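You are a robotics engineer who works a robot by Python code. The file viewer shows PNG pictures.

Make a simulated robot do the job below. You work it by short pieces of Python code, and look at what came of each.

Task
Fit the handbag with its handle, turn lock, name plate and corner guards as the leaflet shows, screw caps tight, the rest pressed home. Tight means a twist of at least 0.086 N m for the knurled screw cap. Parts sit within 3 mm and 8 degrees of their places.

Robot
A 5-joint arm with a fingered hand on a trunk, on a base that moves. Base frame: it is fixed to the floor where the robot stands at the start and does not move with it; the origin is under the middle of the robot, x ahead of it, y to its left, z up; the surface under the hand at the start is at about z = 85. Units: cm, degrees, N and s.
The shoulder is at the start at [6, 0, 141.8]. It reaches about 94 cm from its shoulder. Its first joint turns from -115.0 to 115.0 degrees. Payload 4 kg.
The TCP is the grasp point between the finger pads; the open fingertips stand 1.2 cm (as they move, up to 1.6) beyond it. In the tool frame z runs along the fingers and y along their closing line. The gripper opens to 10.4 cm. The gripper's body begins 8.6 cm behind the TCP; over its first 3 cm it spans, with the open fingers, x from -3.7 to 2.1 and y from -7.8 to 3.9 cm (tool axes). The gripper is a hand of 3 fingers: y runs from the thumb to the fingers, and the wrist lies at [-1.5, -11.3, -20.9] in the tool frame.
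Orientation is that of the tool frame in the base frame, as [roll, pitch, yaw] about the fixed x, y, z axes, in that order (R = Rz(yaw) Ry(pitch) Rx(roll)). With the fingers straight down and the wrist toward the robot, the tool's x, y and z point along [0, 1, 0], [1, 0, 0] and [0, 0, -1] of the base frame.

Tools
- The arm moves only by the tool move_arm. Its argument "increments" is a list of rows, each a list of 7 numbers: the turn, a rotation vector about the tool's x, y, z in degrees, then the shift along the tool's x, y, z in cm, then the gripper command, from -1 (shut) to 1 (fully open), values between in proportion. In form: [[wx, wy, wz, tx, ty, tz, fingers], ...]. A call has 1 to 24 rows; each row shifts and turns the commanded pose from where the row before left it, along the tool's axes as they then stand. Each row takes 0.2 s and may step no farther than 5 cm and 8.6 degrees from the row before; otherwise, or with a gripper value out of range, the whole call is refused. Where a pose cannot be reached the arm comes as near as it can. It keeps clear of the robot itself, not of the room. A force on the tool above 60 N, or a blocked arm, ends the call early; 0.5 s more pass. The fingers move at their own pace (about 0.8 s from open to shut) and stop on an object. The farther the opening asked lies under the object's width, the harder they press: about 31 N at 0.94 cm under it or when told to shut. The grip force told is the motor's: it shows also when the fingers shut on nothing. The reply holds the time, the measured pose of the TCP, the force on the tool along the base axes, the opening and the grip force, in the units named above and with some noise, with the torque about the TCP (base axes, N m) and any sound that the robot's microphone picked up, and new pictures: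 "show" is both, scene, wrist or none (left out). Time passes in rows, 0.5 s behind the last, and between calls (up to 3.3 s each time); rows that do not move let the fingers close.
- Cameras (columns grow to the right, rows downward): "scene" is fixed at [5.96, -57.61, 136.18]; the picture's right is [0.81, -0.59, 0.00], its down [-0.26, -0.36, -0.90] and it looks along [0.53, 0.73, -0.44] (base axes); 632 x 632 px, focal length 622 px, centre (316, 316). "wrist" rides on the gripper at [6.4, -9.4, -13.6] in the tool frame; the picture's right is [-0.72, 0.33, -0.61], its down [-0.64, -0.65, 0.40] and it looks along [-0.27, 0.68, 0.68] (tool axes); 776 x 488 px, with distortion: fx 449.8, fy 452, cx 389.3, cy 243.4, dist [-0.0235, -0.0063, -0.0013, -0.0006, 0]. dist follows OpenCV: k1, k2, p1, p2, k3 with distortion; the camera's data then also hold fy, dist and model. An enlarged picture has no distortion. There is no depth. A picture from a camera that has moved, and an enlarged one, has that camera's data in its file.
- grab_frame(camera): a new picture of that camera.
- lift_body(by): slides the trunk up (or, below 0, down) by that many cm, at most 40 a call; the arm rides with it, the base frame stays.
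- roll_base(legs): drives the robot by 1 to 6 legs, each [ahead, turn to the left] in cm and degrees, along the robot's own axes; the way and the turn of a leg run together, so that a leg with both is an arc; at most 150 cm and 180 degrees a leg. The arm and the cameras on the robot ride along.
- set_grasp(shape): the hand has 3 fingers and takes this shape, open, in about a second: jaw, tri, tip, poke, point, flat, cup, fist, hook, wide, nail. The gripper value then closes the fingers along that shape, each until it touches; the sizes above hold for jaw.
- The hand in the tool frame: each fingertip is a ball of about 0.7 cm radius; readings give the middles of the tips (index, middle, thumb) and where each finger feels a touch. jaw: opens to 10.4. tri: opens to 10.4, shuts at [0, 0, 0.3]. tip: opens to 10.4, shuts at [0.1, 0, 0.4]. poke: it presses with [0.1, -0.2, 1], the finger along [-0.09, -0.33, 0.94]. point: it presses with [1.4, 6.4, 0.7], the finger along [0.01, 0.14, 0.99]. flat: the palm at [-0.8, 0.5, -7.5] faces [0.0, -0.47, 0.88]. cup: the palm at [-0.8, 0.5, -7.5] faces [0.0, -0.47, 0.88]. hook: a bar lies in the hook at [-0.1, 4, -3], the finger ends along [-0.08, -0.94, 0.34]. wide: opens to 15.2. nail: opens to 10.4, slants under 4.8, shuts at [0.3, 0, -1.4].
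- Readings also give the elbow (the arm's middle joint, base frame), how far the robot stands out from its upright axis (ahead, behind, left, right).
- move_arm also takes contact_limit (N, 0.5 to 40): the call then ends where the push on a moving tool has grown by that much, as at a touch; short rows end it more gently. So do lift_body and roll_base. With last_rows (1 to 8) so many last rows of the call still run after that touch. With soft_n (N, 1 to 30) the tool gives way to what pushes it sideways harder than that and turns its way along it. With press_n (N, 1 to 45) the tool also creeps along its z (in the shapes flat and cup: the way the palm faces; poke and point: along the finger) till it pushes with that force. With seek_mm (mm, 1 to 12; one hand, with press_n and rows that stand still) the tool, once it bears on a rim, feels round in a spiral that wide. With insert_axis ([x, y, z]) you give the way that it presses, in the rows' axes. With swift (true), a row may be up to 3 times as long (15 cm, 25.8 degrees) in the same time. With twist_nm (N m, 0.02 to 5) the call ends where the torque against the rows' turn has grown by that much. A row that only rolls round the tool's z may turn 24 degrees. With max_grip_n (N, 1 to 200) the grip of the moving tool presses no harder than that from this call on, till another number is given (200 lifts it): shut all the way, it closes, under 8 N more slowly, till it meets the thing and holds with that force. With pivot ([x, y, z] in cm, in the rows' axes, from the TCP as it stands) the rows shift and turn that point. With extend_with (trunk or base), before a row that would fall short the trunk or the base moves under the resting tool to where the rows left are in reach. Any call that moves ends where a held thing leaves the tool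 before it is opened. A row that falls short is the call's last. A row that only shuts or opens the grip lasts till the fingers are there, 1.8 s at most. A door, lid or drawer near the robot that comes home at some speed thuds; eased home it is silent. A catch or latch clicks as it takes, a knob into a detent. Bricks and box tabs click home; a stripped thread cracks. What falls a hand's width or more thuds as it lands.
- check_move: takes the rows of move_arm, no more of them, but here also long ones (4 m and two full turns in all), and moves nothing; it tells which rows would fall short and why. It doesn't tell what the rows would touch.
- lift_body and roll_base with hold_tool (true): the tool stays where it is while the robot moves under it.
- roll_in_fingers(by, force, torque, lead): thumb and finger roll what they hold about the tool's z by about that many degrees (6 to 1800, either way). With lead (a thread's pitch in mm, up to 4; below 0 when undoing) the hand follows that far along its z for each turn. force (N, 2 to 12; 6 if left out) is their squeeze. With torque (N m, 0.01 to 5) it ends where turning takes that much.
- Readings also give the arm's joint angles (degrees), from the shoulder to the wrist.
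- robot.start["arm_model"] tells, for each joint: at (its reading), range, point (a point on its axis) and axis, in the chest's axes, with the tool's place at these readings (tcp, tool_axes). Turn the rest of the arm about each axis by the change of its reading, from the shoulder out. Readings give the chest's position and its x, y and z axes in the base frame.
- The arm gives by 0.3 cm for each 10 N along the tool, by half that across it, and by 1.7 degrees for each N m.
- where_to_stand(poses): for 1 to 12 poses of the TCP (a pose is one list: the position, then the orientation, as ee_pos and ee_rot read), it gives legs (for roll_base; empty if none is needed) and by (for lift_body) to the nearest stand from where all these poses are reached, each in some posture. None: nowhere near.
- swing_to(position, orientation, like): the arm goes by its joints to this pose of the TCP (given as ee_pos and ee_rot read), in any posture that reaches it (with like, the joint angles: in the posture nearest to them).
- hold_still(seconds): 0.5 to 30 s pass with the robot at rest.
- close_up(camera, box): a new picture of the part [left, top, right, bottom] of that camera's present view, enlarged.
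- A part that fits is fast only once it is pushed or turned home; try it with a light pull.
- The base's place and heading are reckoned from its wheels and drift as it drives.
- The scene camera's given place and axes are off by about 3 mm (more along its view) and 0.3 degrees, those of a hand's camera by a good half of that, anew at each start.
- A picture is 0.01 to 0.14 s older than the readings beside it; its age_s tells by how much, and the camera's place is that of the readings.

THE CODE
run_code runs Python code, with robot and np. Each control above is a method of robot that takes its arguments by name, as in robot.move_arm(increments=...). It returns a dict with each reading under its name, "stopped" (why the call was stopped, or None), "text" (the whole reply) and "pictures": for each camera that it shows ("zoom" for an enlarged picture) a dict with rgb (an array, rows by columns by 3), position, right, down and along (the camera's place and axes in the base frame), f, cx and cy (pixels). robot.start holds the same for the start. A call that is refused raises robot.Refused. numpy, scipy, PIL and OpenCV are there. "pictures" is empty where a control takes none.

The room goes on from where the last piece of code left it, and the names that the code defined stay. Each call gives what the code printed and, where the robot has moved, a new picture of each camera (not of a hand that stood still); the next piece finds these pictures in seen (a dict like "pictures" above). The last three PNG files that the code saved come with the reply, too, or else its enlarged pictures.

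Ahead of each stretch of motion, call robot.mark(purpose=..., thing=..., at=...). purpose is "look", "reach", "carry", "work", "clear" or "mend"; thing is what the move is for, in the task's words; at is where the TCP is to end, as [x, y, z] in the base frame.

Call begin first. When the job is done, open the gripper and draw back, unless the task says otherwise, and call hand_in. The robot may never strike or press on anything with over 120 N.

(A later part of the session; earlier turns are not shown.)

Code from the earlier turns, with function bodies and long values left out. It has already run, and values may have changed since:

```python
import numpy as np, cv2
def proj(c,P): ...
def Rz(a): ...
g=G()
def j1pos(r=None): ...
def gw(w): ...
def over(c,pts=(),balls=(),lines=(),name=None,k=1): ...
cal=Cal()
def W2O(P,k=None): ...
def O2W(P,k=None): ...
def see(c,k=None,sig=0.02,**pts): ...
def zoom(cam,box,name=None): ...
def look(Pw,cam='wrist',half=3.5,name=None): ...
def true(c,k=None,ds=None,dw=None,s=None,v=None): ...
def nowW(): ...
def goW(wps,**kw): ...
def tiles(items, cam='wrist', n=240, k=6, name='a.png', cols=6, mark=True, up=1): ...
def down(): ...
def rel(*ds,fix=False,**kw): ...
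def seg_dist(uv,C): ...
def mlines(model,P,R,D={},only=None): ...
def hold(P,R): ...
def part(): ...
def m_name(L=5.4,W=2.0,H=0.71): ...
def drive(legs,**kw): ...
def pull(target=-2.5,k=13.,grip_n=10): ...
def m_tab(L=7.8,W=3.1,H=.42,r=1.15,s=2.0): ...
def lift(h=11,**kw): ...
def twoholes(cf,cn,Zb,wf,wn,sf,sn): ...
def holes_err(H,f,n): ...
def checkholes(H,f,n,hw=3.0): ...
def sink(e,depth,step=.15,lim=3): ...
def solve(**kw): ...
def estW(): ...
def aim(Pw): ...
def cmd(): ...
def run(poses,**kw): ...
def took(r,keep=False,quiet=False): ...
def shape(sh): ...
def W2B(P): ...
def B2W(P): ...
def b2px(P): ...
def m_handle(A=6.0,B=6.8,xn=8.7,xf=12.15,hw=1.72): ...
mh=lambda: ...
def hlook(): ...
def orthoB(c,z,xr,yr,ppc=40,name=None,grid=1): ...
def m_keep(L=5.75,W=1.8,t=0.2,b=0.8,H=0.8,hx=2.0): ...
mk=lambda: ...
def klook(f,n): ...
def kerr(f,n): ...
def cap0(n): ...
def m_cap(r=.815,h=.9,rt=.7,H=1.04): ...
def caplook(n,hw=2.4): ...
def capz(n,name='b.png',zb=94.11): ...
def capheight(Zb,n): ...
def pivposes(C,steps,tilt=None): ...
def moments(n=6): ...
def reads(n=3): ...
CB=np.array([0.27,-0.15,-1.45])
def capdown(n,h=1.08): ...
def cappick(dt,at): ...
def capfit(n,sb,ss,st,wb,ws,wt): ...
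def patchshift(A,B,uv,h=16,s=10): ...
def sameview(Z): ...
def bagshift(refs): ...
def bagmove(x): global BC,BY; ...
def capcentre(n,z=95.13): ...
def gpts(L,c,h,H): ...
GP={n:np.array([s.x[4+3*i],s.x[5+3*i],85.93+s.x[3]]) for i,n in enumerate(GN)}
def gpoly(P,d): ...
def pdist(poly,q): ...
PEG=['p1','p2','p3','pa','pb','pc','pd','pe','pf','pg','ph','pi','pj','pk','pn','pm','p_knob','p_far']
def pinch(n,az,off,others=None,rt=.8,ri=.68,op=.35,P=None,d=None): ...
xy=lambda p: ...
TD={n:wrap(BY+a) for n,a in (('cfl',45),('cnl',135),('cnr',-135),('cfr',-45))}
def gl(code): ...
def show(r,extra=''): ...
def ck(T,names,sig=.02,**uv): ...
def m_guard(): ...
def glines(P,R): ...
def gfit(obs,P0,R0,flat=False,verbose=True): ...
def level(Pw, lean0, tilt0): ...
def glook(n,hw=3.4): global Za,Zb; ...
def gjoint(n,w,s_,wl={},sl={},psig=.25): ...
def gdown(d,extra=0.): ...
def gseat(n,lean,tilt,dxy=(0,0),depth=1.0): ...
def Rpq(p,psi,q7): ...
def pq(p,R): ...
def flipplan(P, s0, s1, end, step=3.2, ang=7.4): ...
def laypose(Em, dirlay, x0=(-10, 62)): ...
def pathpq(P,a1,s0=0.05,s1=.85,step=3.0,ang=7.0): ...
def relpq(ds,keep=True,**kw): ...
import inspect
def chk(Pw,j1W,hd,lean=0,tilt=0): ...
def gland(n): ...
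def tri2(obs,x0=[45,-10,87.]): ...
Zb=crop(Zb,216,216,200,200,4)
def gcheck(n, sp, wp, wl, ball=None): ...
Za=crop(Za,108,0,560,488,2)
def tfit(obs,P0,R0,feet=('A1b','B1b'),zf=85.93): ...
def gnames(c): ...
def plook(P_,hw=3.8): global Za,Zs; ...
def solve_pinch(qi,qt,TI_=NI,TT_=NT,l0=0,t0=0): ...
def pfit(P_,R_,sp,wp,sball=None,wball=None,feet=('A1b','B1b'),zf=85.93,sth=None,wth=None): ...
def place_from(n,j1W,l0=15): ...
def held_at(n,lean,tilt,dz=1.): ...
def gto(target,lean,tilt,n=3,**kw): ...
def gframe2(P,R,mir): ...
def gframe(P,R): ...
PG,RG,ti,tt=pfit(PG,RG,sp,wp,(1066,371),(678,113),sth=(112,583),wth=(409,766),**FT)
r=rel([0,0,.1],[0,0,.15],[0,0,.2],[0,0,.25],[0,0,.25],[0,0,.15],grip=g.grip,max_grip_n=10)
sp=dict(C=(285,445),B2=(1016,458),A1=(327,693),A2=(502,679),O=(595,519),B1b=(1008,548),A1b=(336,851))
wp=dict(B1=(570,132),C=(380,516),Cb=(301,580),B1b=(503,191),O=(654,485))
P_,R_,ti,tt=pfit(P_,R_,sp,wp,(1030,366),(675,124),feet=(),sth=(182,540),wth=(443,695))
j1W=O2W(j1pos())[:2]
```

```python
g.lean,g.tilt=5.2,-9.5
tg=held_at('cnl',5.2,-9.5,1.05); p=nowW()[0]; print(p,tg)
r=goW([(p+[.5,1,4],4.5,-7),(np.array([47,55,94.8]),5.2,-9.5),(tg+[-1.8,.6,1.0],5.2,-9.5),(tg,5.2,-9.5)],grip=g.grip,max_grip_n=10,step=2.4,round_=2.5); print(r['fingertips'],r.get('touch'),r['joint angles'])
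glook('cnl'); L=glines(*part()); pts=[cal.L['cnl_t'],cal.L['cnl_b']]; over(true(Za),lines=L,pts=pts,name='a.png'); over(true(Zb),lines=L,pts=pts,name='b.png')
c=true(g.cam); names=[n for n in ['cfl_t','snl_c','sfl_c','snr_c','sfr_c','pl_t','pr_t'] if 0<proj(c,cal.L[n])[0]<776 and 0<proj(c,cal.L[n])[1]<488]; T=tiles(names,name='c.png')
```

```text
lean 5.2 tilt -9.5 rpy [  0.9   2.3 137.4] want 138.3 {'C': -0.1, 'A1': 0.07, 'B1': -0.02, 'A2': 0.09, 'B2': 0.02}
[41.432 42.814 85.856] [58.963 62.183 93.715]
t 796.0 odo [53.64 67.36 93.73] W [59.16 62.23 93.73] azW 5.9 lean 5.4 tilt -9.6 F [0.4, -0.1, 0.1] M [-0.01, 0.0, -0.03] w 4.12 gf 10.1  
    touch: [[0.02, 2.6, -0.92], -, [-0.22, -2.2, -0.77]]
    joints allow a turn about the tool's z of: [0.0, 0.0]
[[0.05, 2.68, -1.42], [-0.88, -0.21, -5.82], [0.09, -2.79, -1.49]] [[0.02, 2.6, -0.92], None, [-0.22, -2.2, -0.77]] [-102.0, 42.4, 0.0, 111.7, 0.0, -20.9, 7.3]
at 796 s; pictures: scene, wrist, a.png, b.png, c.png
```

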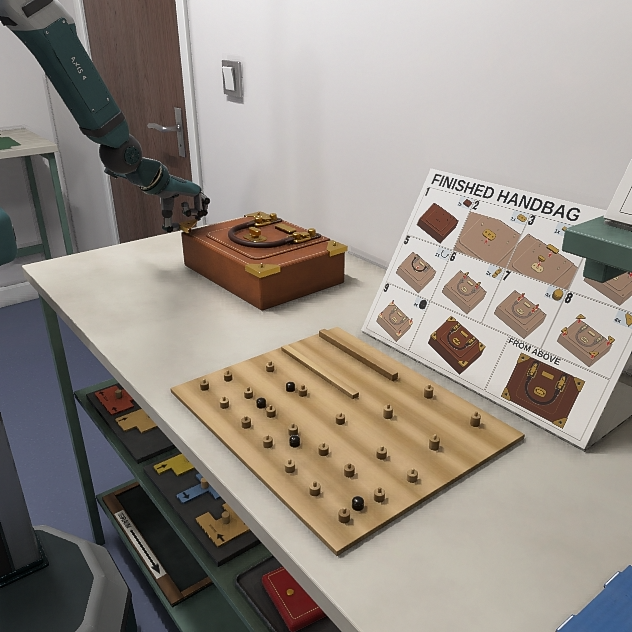

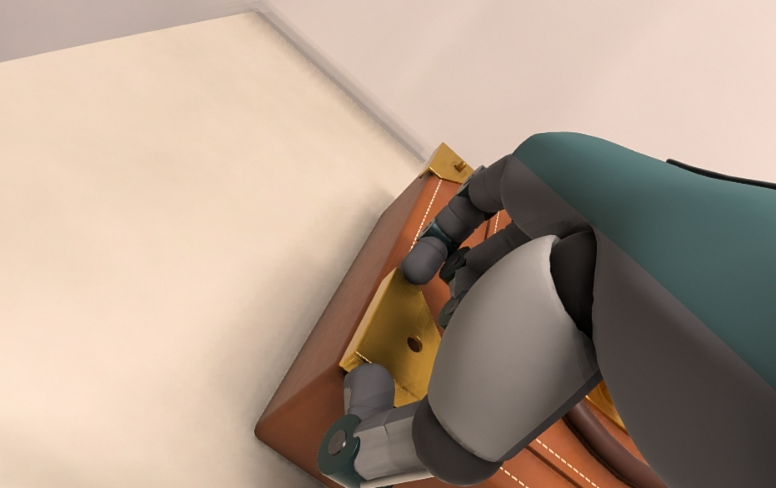

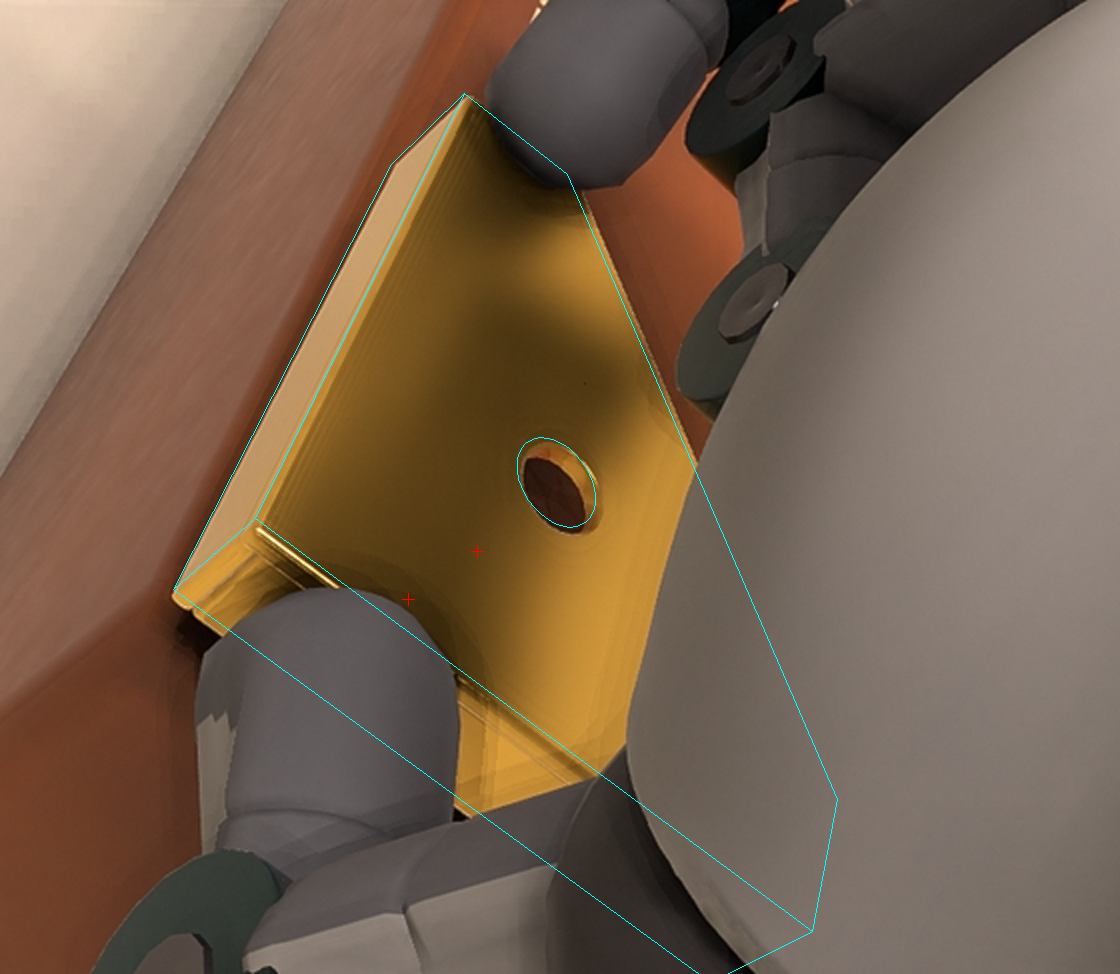

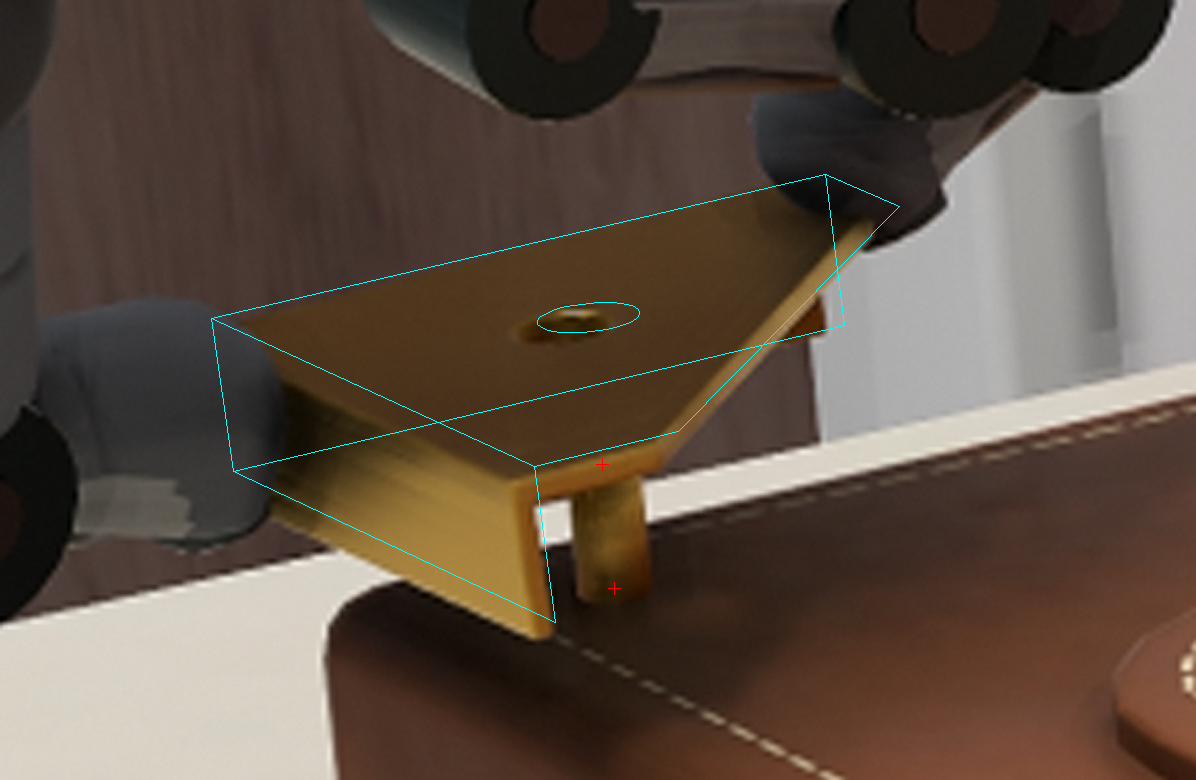

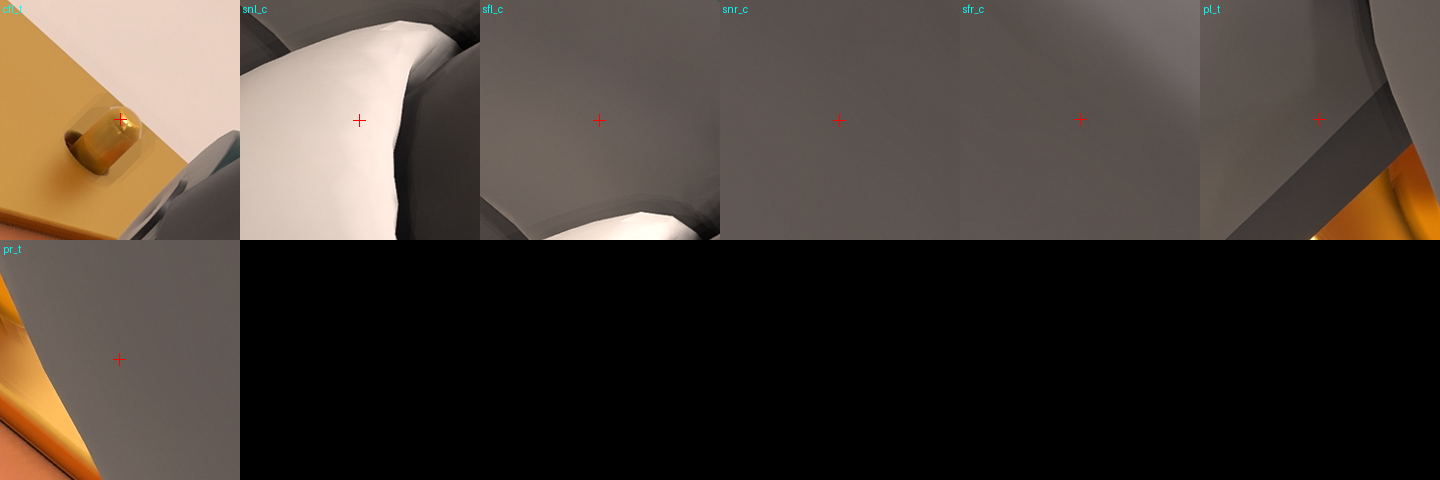

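```python
ck(T,names,cfl_t=(128,117)); solve(only=cal.k)
P_,R_,e=gjoint('cnl',dict(B1=(468,95),C=(256,527),Cb=(170,597),B1b=(392,165),O=(560,487),hyp=[(584,195),(696,455)]),dict(A1=(512,482),A2=(657,447),B2=(875,219),A1b=(532,640),O=(566,327),B1b=(826,334)),sl={'cnl_b':(615,589)},psig=.12)
```

```text
rms cm 0.054 worst [(('cnr_t', 22, 'W'), [0.1, 0.04]), (('G1B2', 22, 'W'), [-0.04, -0.05]), (('G1B1', 22, 'W'), [-0.05, 0.0])]
stand 22 [ 4.466  0.352 -5.484] view [-0.02  -0.007 -0.049  0.     0.009 -0.001]
guard [58.424 61.253 95.009] rpy [  0.4   2.4 137.2] want yaw 138.3 rms 0.012 max 0.026 sd [0.05 0.1  0.04 0.35 0.34 0.16] hand off [-0.01 -0.02 -0.08] in hand [-0.8  -0.39 -1.67]
 to pin [ 0.128 -0.093 -0.944]
at 796 s; pictures: a.png, b.png
```

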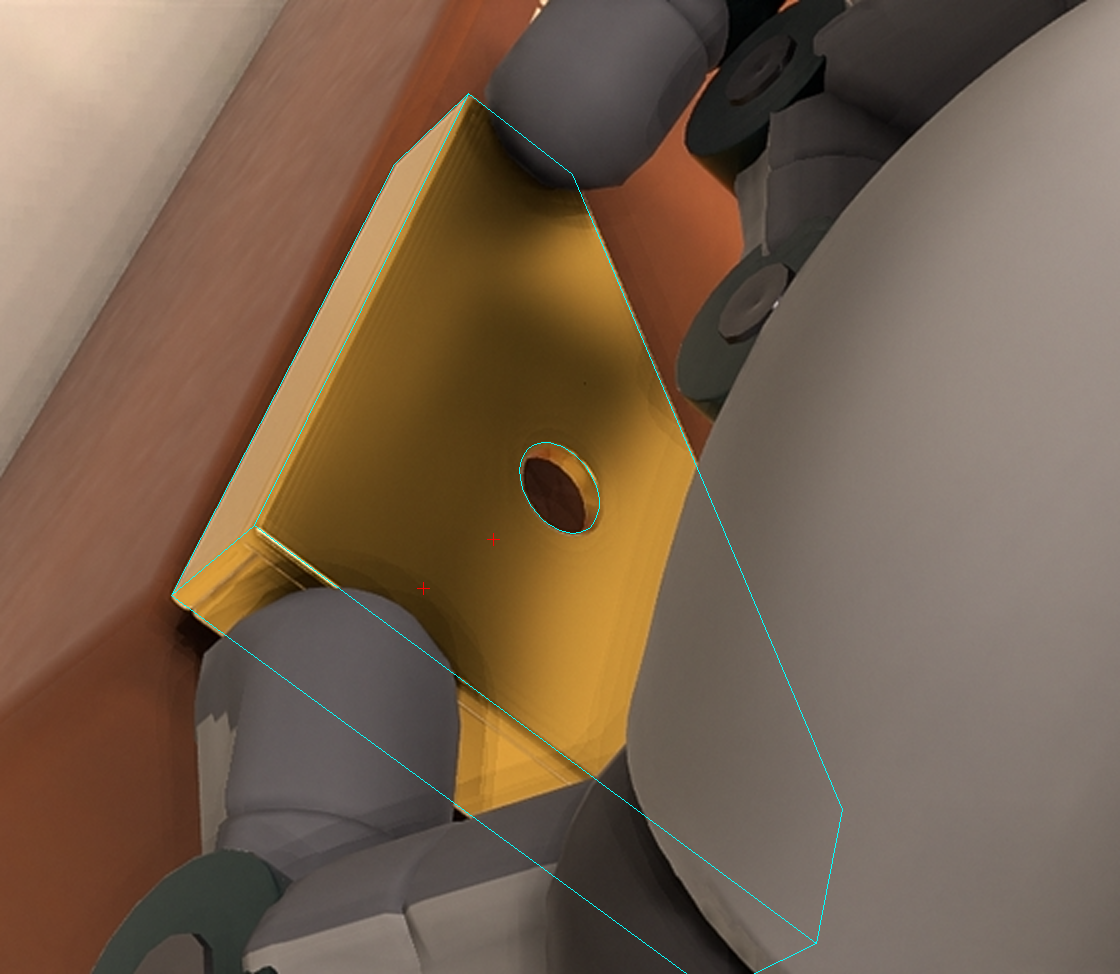

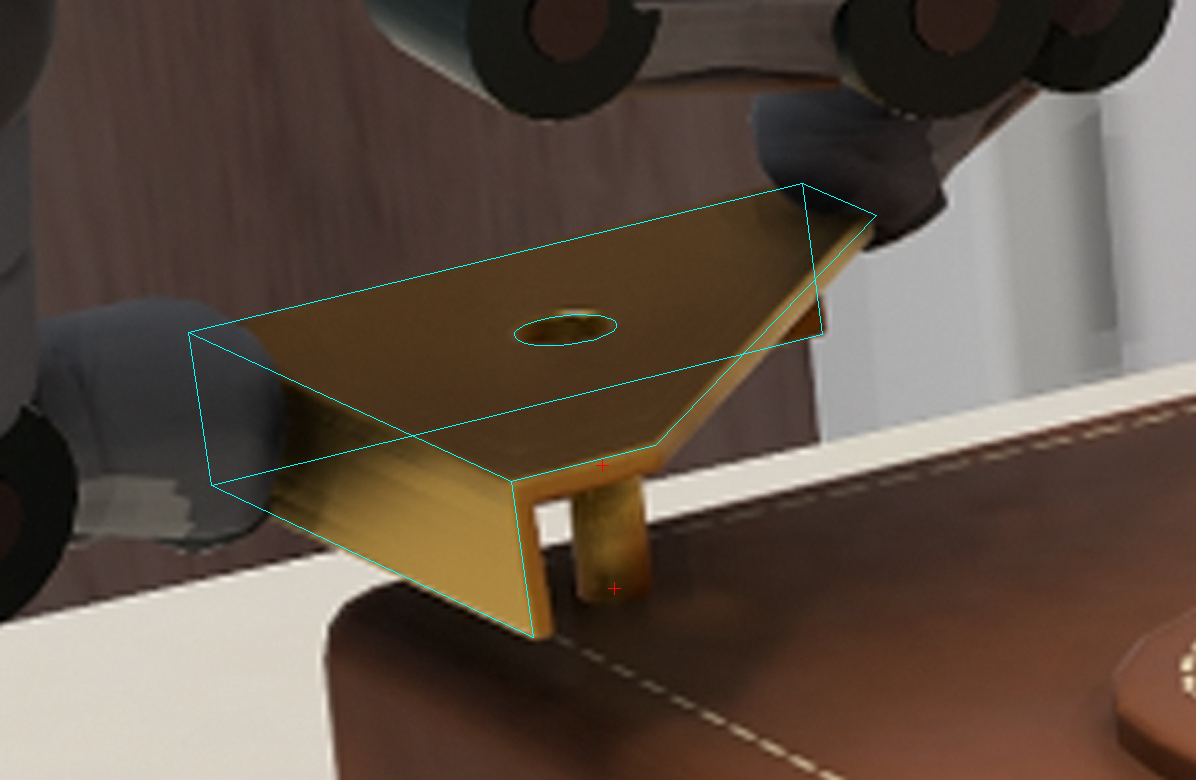

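```python
r=gto(cal.L['cnl_t']+[-.04,.04,.2],5.2,-9.2,contact_limit=2); print(r.get('touch'))
glook('cnl'); over(true(Za),pts=pts,name='a.png'); over(true(Zb),pts=pts,name='b.png')
```

```text
t 797.2 odo [53.65 67.33 92.93] W [59.15 62.19 92.93] azW 6.0 lean 5.3 tilt -9.3 F [0.4, -0.7, 0.5] M [0.0, 0.01, -0.01] w 4.06 gf 9.6  
    touch: [[0.04, 2.45, -0.88], -, [-0.16, -2.18, -0.65]]
    joints allow a turn about the tool's z of: [0.0, 0.0]
[[0.04, 2.45, -0.88], None, [-0.16, -2.18, -0.65]]
at 797 s; pictures: scene, wrist, a.png, b.png
```

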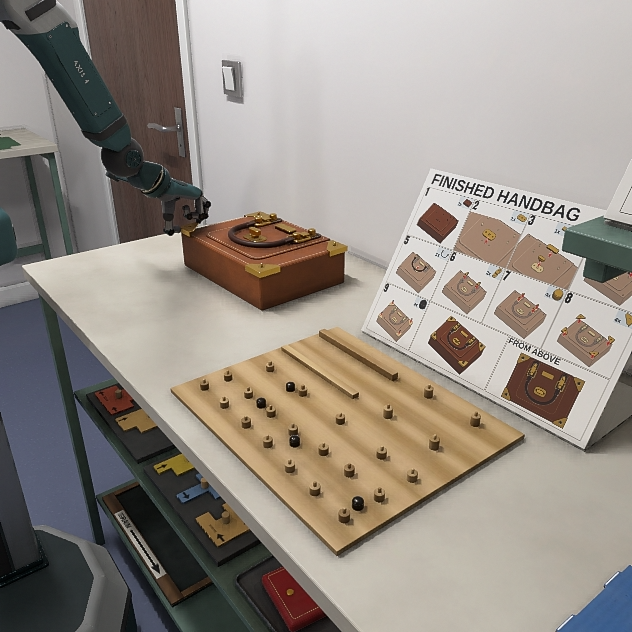

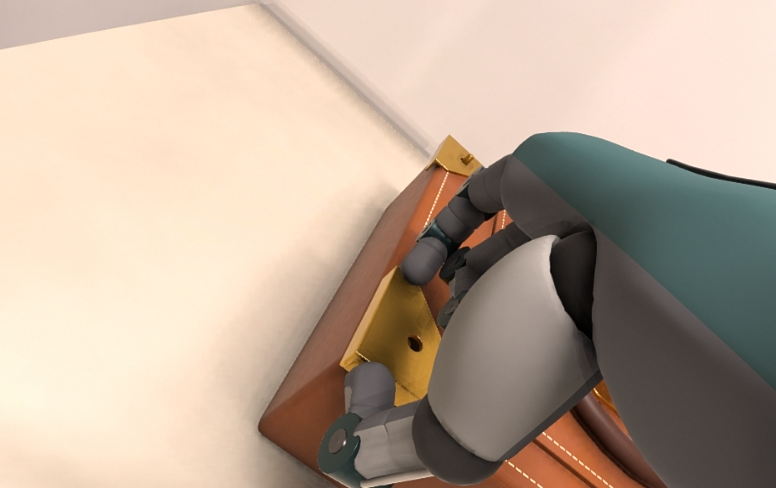

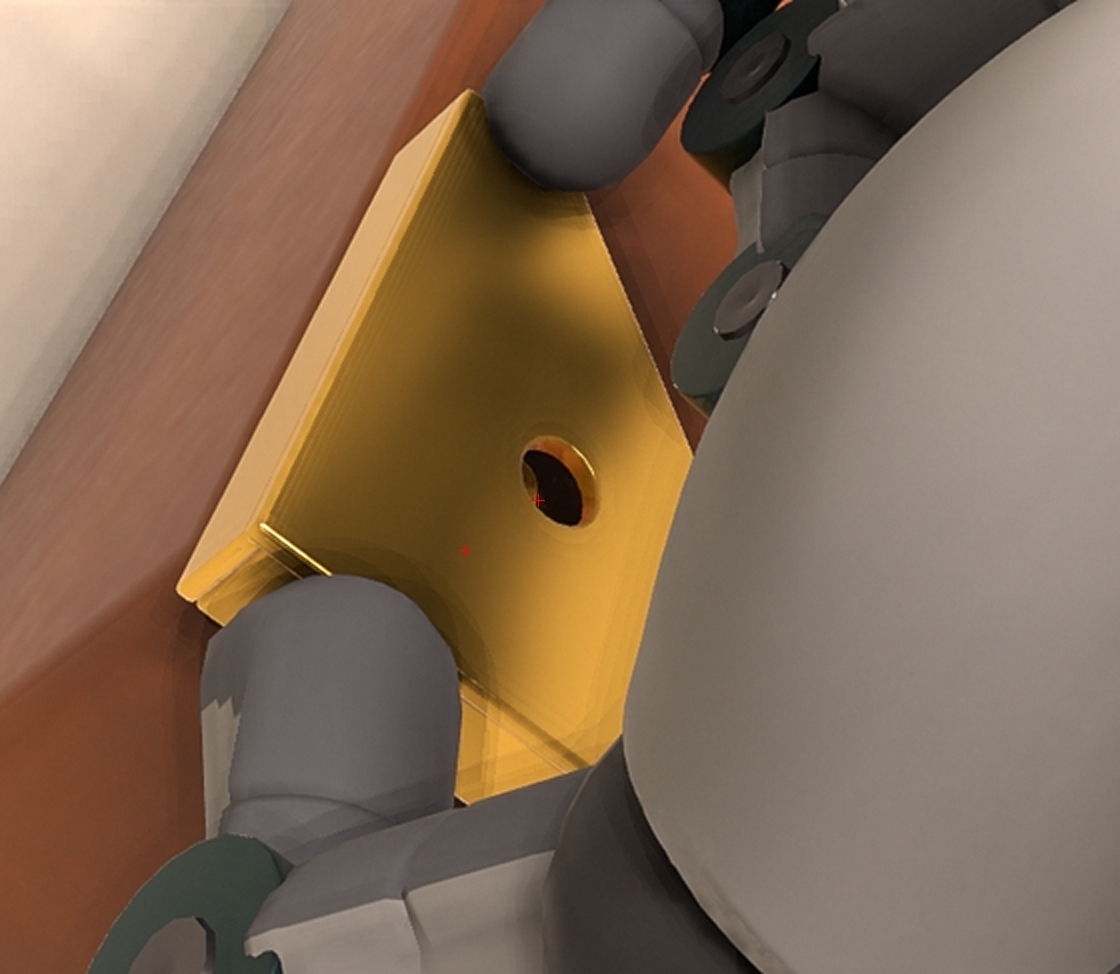

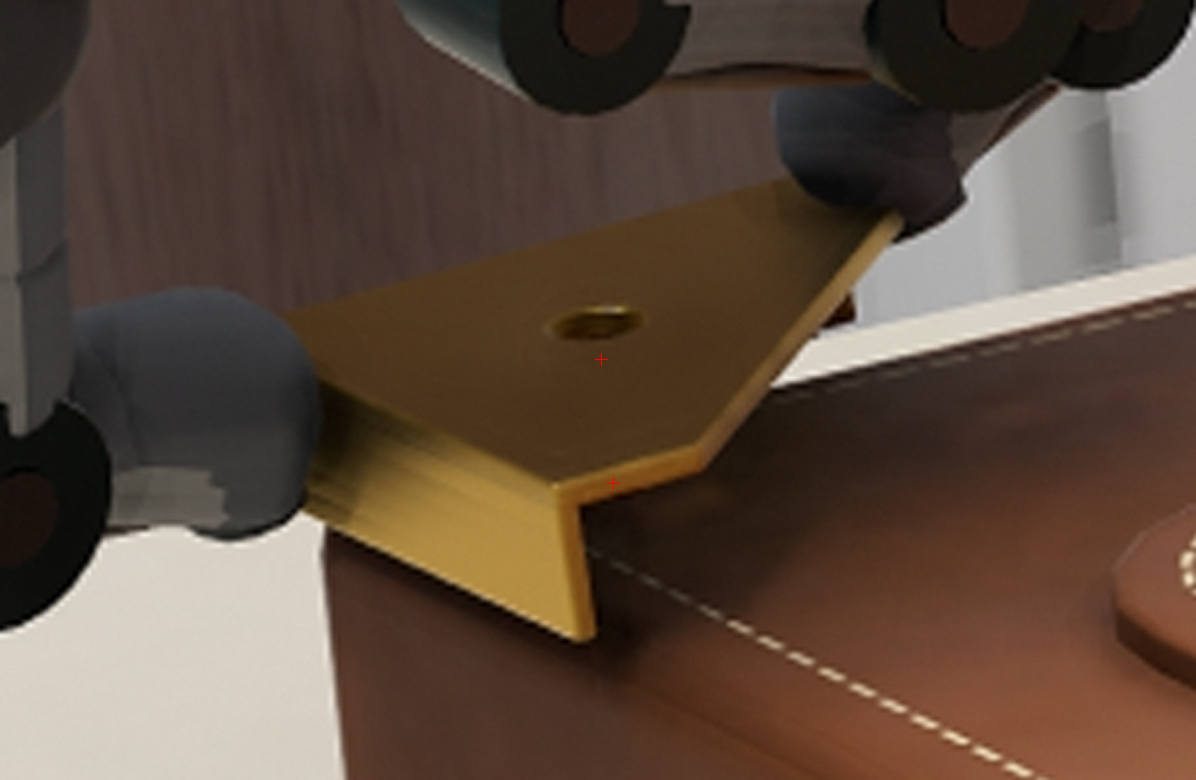

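```python
P_,R_,e=gjoint('cnl',dict(B1=(472,89),C=(260,522),Cb=(175,592),B1b=(393,156),O=(560,481),hyp=[(585,198),(692,452)]),dict(A1=(553,487),A2=(700,445),B2=(903,212),A1b=(575,643),O=(598,322),B1b=(856,320)),wl={'cnl_t':(512,490)},psig=.15)
Z_=look(P_,'wrist',.7); over(true(Z_),name='c.png')
```

```text
guard [58.533 61.006 94.397] rpy [ -0.2   2.1 137.8] want yaw 138.3 rms 0.018 max 0.048 sd [0.03 0.03 0.03 0.35 0.35 0.17] hand off [ 0.04 -0.2   0.01] in hand [-0.8  -0.41 -1.71]
 to pin [ 0.02   0.154 -0.332]
at 797 s; pictures: a.png, b.png, c.png
```

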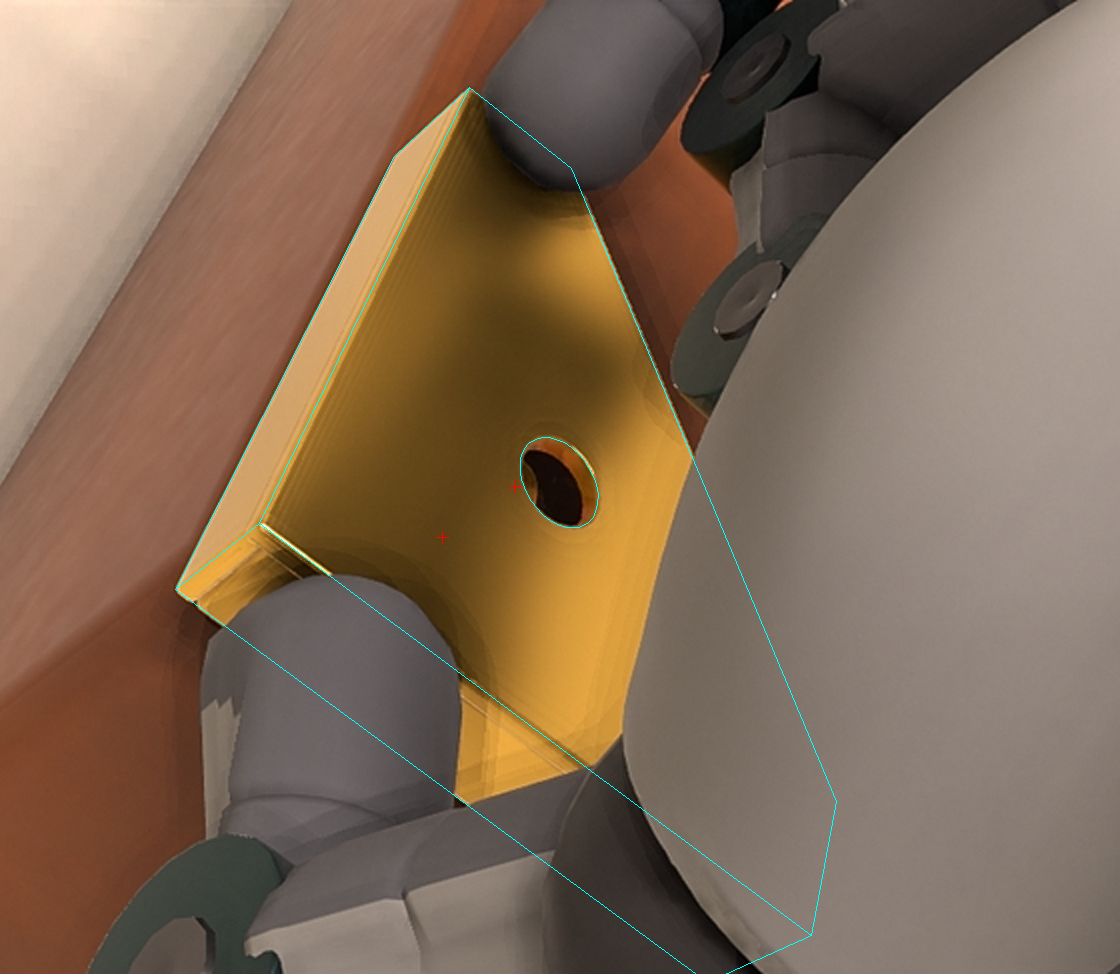

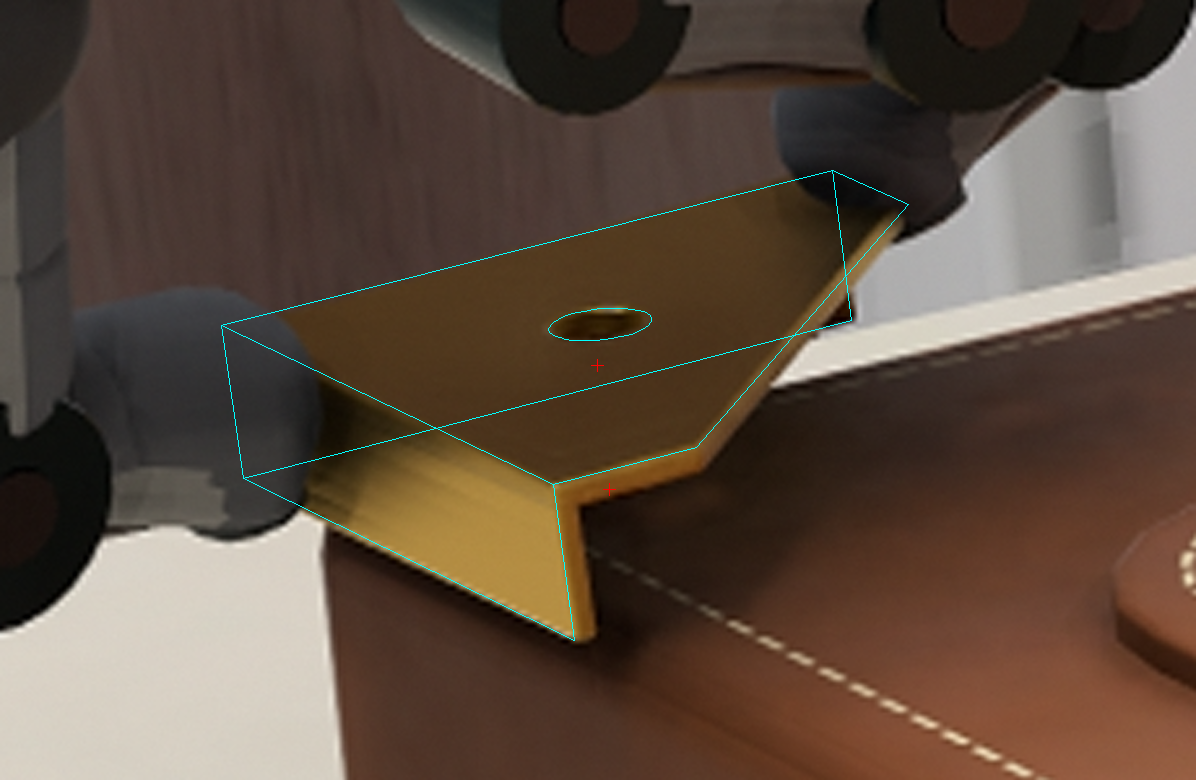

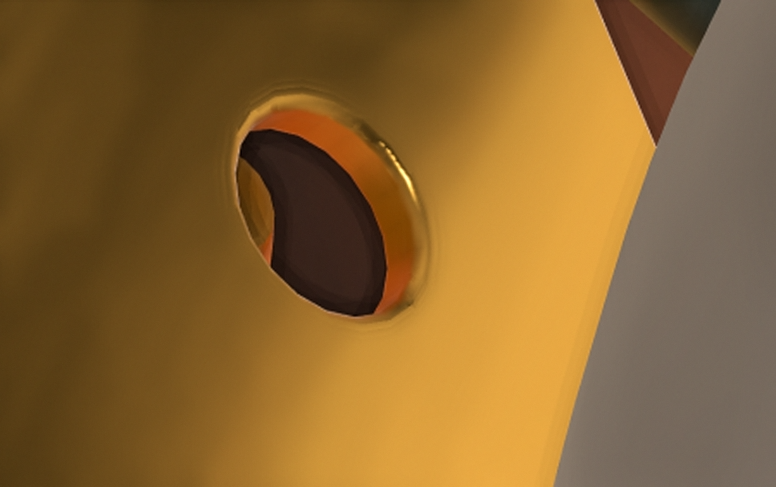

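```python
g.hoff=np.zeros(3)
r=rel([0,.09,0],[0,.06,-.04],[0,0,-.12],[0,0,-.14],[0,0,-.14],[0,0,-.14],[0,0,-.12],[0,0,-.06],grip=g.grip,contact_limit=2.2); print(r['fingertips'],r.get('touch'))
glook('cnl'); over(true(Za),pts=pts,name='a.png'); over(true(Zb),pts=pts,lines=glines(cal.L['cnl_b']+[0,0,.16],Rz(TD['cnl'])),name='b.png')
```

```text
t 799.3 odo [53.65 67.5  92.18] W [59.16 62.36 92.18] azW 5.9 lean 5.4 tilt -9.3 F [-1.3, 0.3, -0.7] M [0.03, -0.01, 0.0] w 3.54 gf 3.9  
    touch: [[0.15, 2.49, -0.98], -, [-0.13, -2.03, -0.84]]
    joints allow a turn about the tool's z of: [0.0, 0.0]
[[0.23, 2.41, -1.47], [-0.88, -0.21, -5.82], [0.21, -2.56, -1.48]] [[0.15, 2.49, -0.98], None, [-0.13, -2.03, -0.84]]
at 799 s; pictures: scene, wrist, a.png, b.png
```

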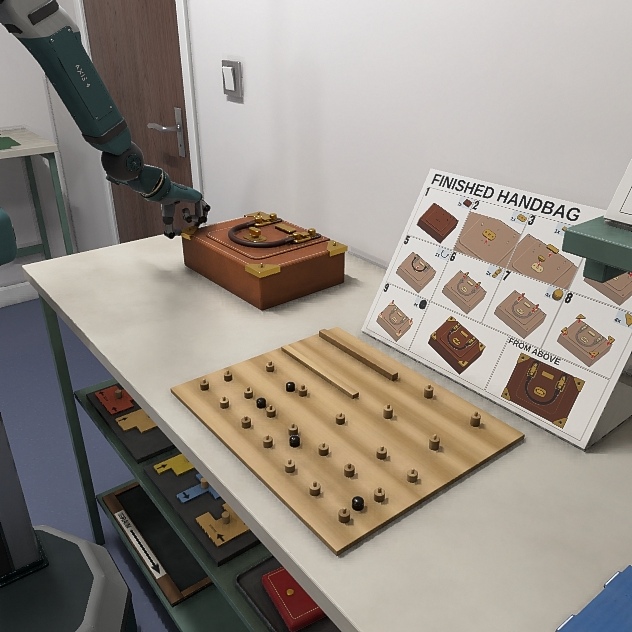

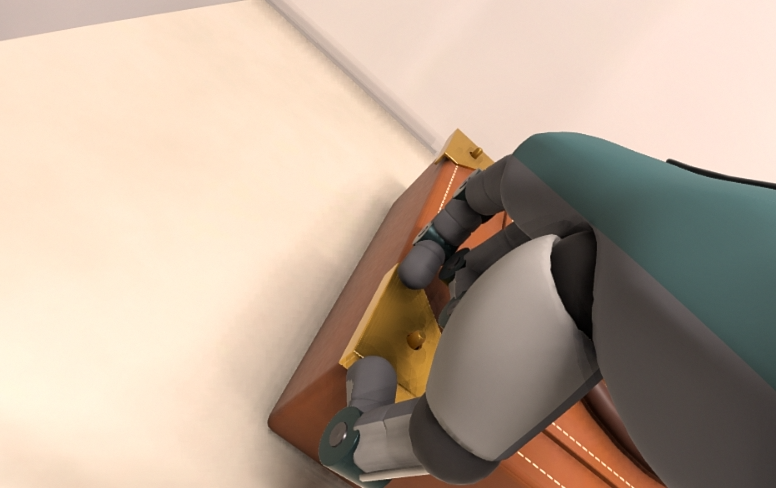

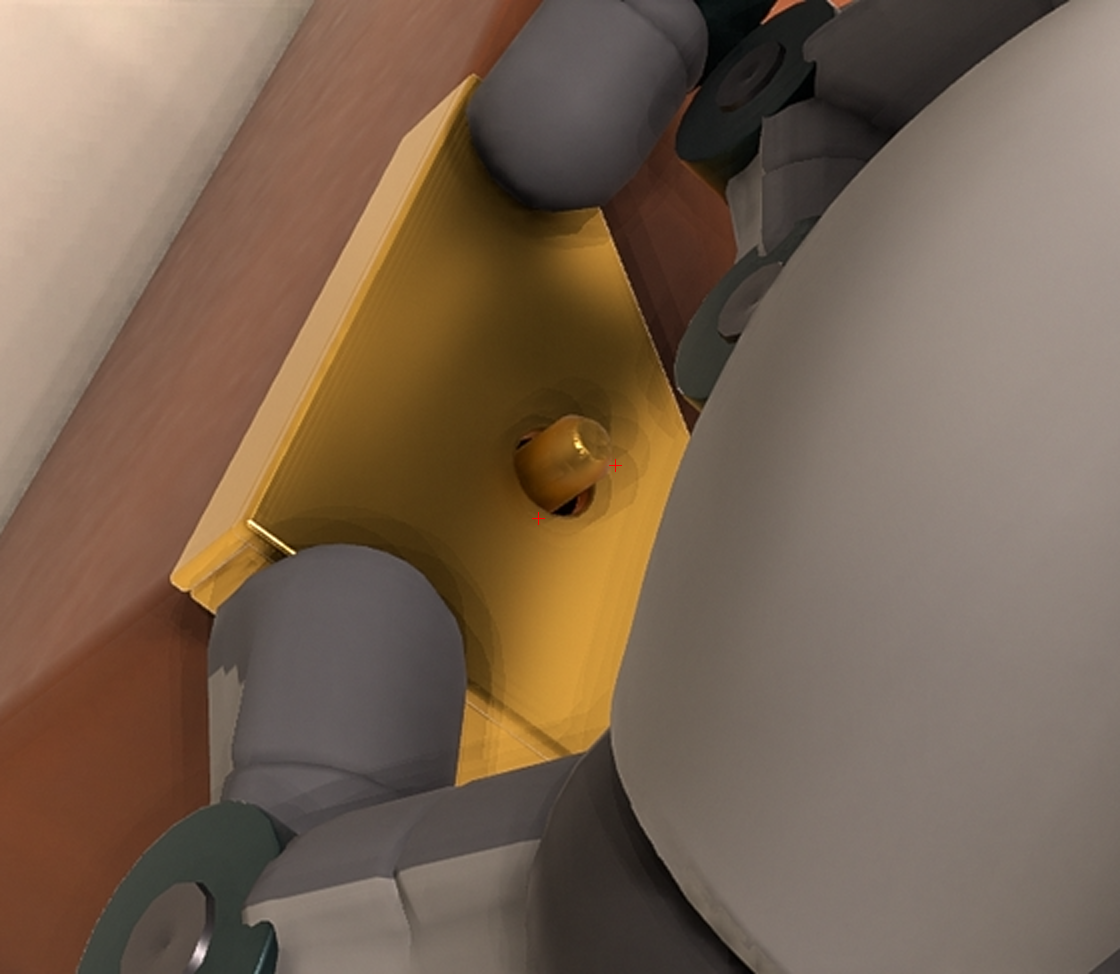

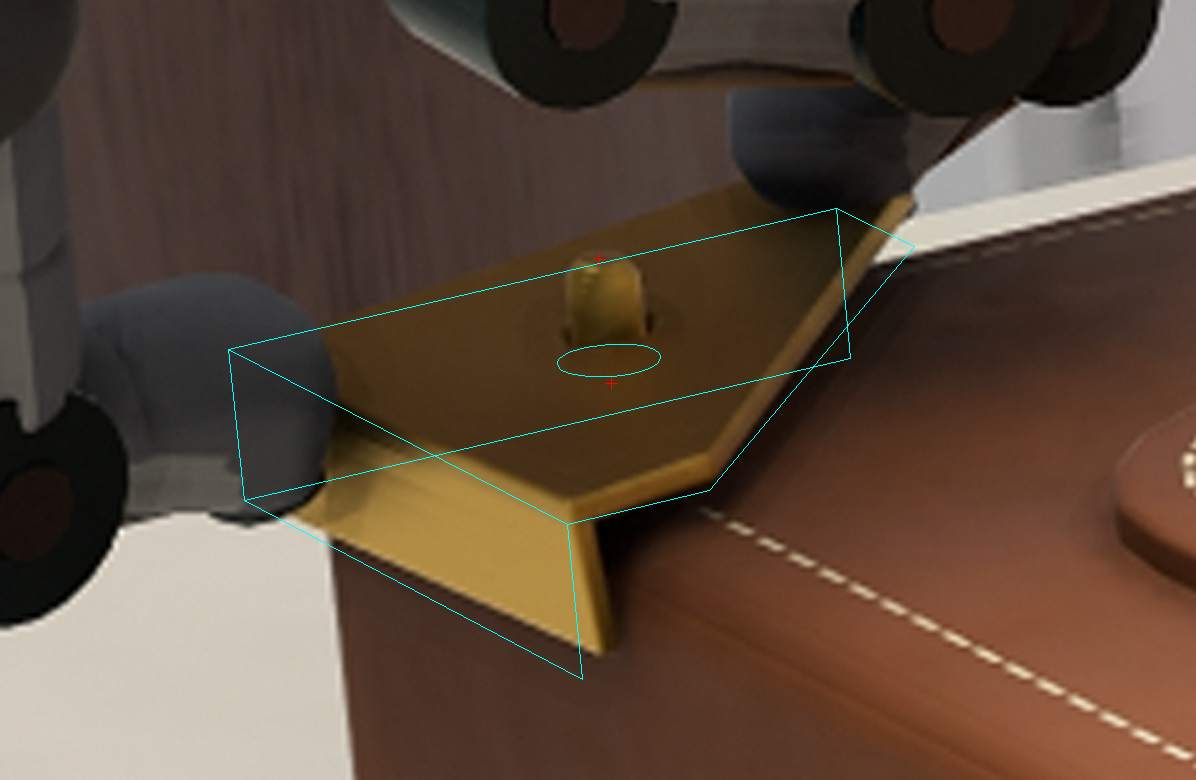

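```python
robot.mark(purpose='clear',thing='corner guard',at=[float(v) for v in W2O(nowW()[0]+[0,0,3])])
r=rel([.1,0,.08],[.1,0,.08],[0,0,0],grip=gw(4.95)); print(r['fingertips'],r.get('touch'))
glook('cnl'); over(true(Za),pts=pts,name='a.png'); over(true(Zb),pts=pts,lines=glines(cal.L['cnl_b']+[0,0,.16],Rz(TD['cnl'])),name='b.png')
```

```text
t 800.3 odo [53.84 67.51 92.29] W [59.35 62.35 92.29] azW 6.0 lean 5.4 tilt -9.3 F [0.6, -0.3, -0.2] M [0.0, -0.01, 0.01] w 5.03 gf 0.1  
    joints allow a turn about the tool's z of: [0.0, 0.0]
[[0.04, 3.33, -1.16], [-0.91, -0.35, -4.76], [0.09, -3.22, -1.35]] None
at 800 s; pictures: scene, wrist, a.png, b.png
```

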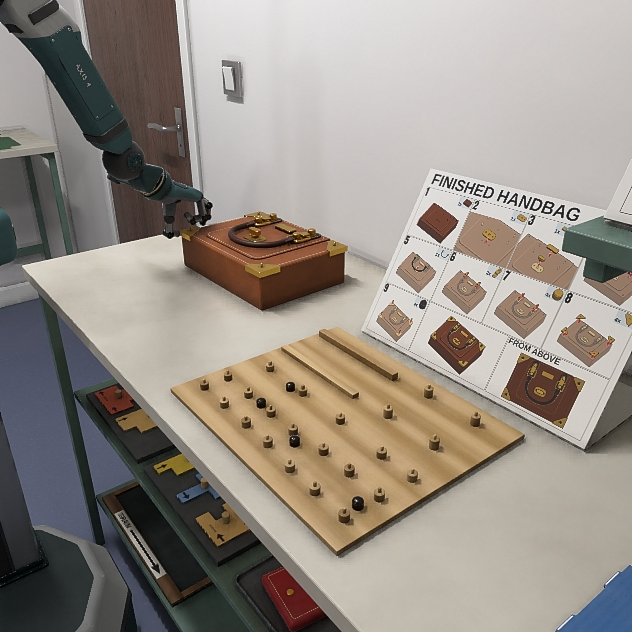

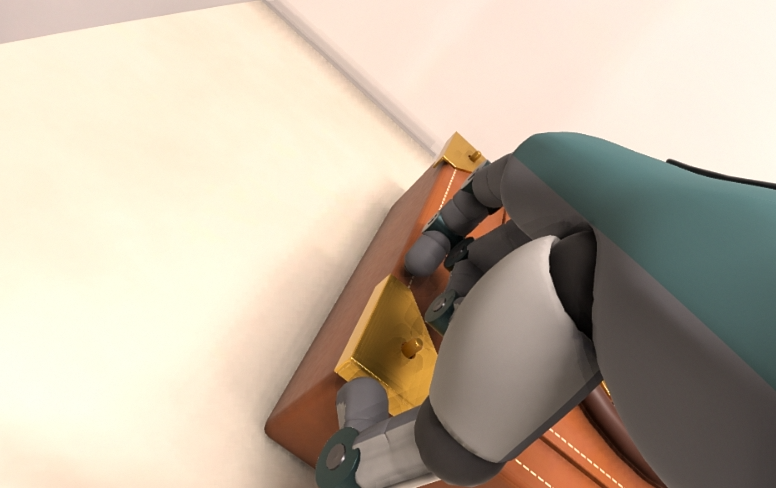

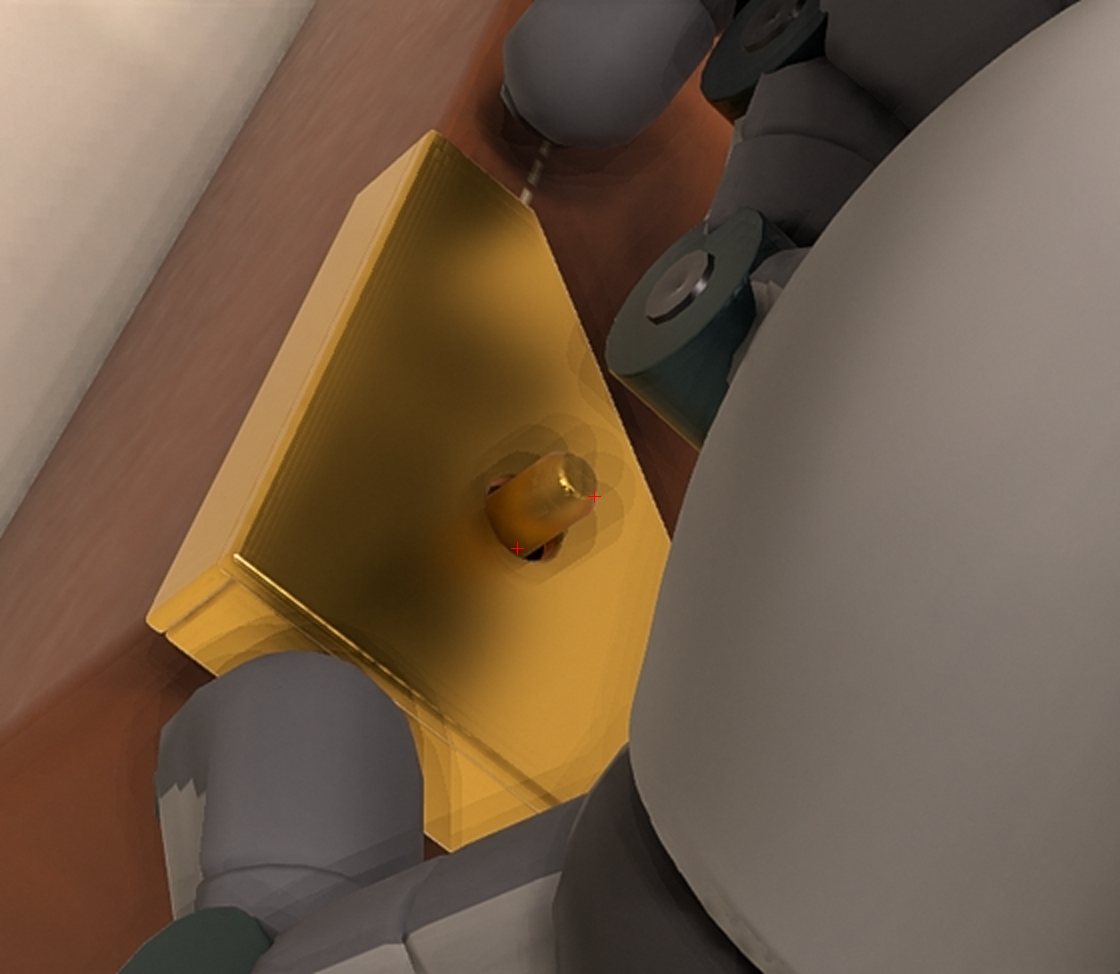

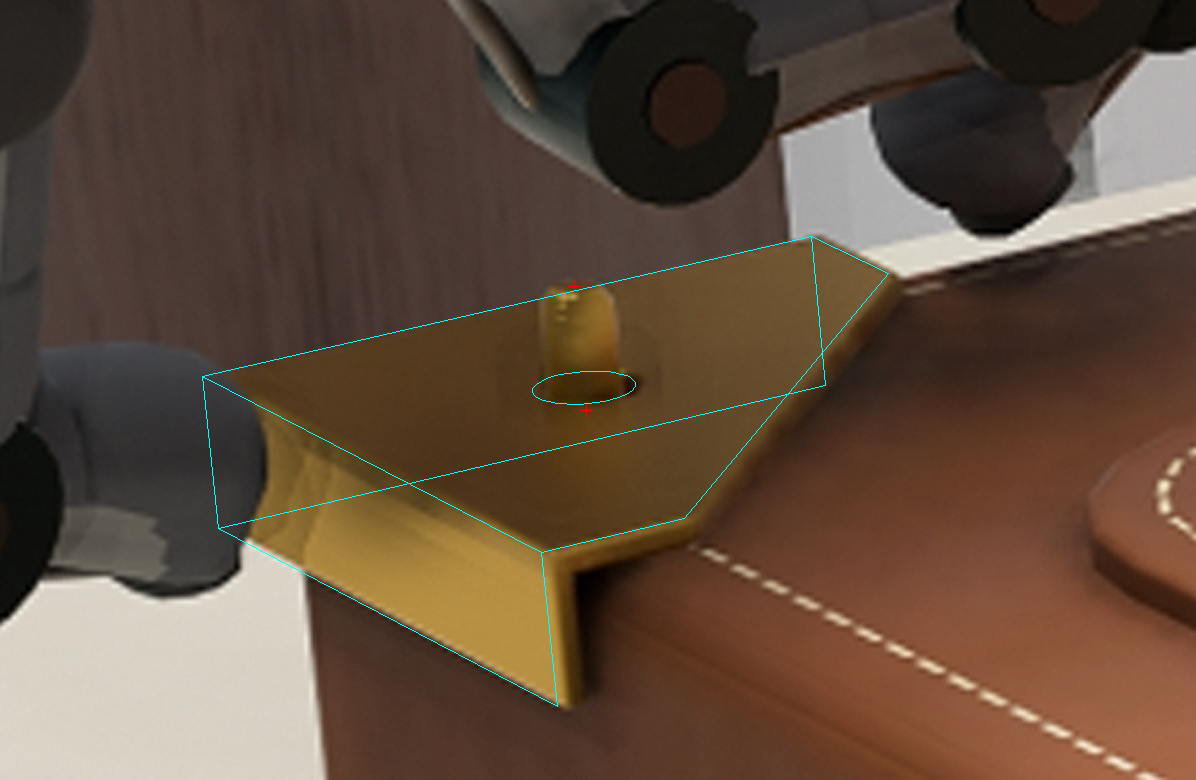

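```python
see(Za,cnl_t=(577,473)); solve(only=cal.k)
for k in ('b1','b2','b3','b4'): print(k,cal.L[k].round(2))
Zc=zoom('scene',[190,345,370,525]); over(true(Zc),pts=[cal.L[p] for p in PEG+['b1','b2','b3','b4']],name='a.png')
Ts=tiles(['b1','b2','b3','b4'],cam='scene',n=300,k=16,name='b.png',mark=True)
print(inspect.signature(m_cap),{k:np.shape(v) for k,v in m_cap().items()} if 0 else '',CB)
```

```text
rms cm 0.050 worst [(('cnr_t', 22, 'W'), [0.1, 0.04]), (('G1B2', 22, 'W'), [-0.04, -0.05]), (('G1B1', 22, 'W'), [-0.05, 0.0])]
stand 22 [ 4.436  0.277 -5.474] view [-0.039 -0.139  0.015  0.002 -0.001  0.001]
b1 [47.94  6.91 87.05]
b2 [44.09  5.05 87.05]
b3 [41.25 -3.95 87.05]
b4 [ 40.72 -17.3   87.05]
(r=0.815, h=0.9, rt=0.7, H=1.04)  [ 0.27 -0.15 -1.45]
at 800 s; pictures: a.png, b.png
```

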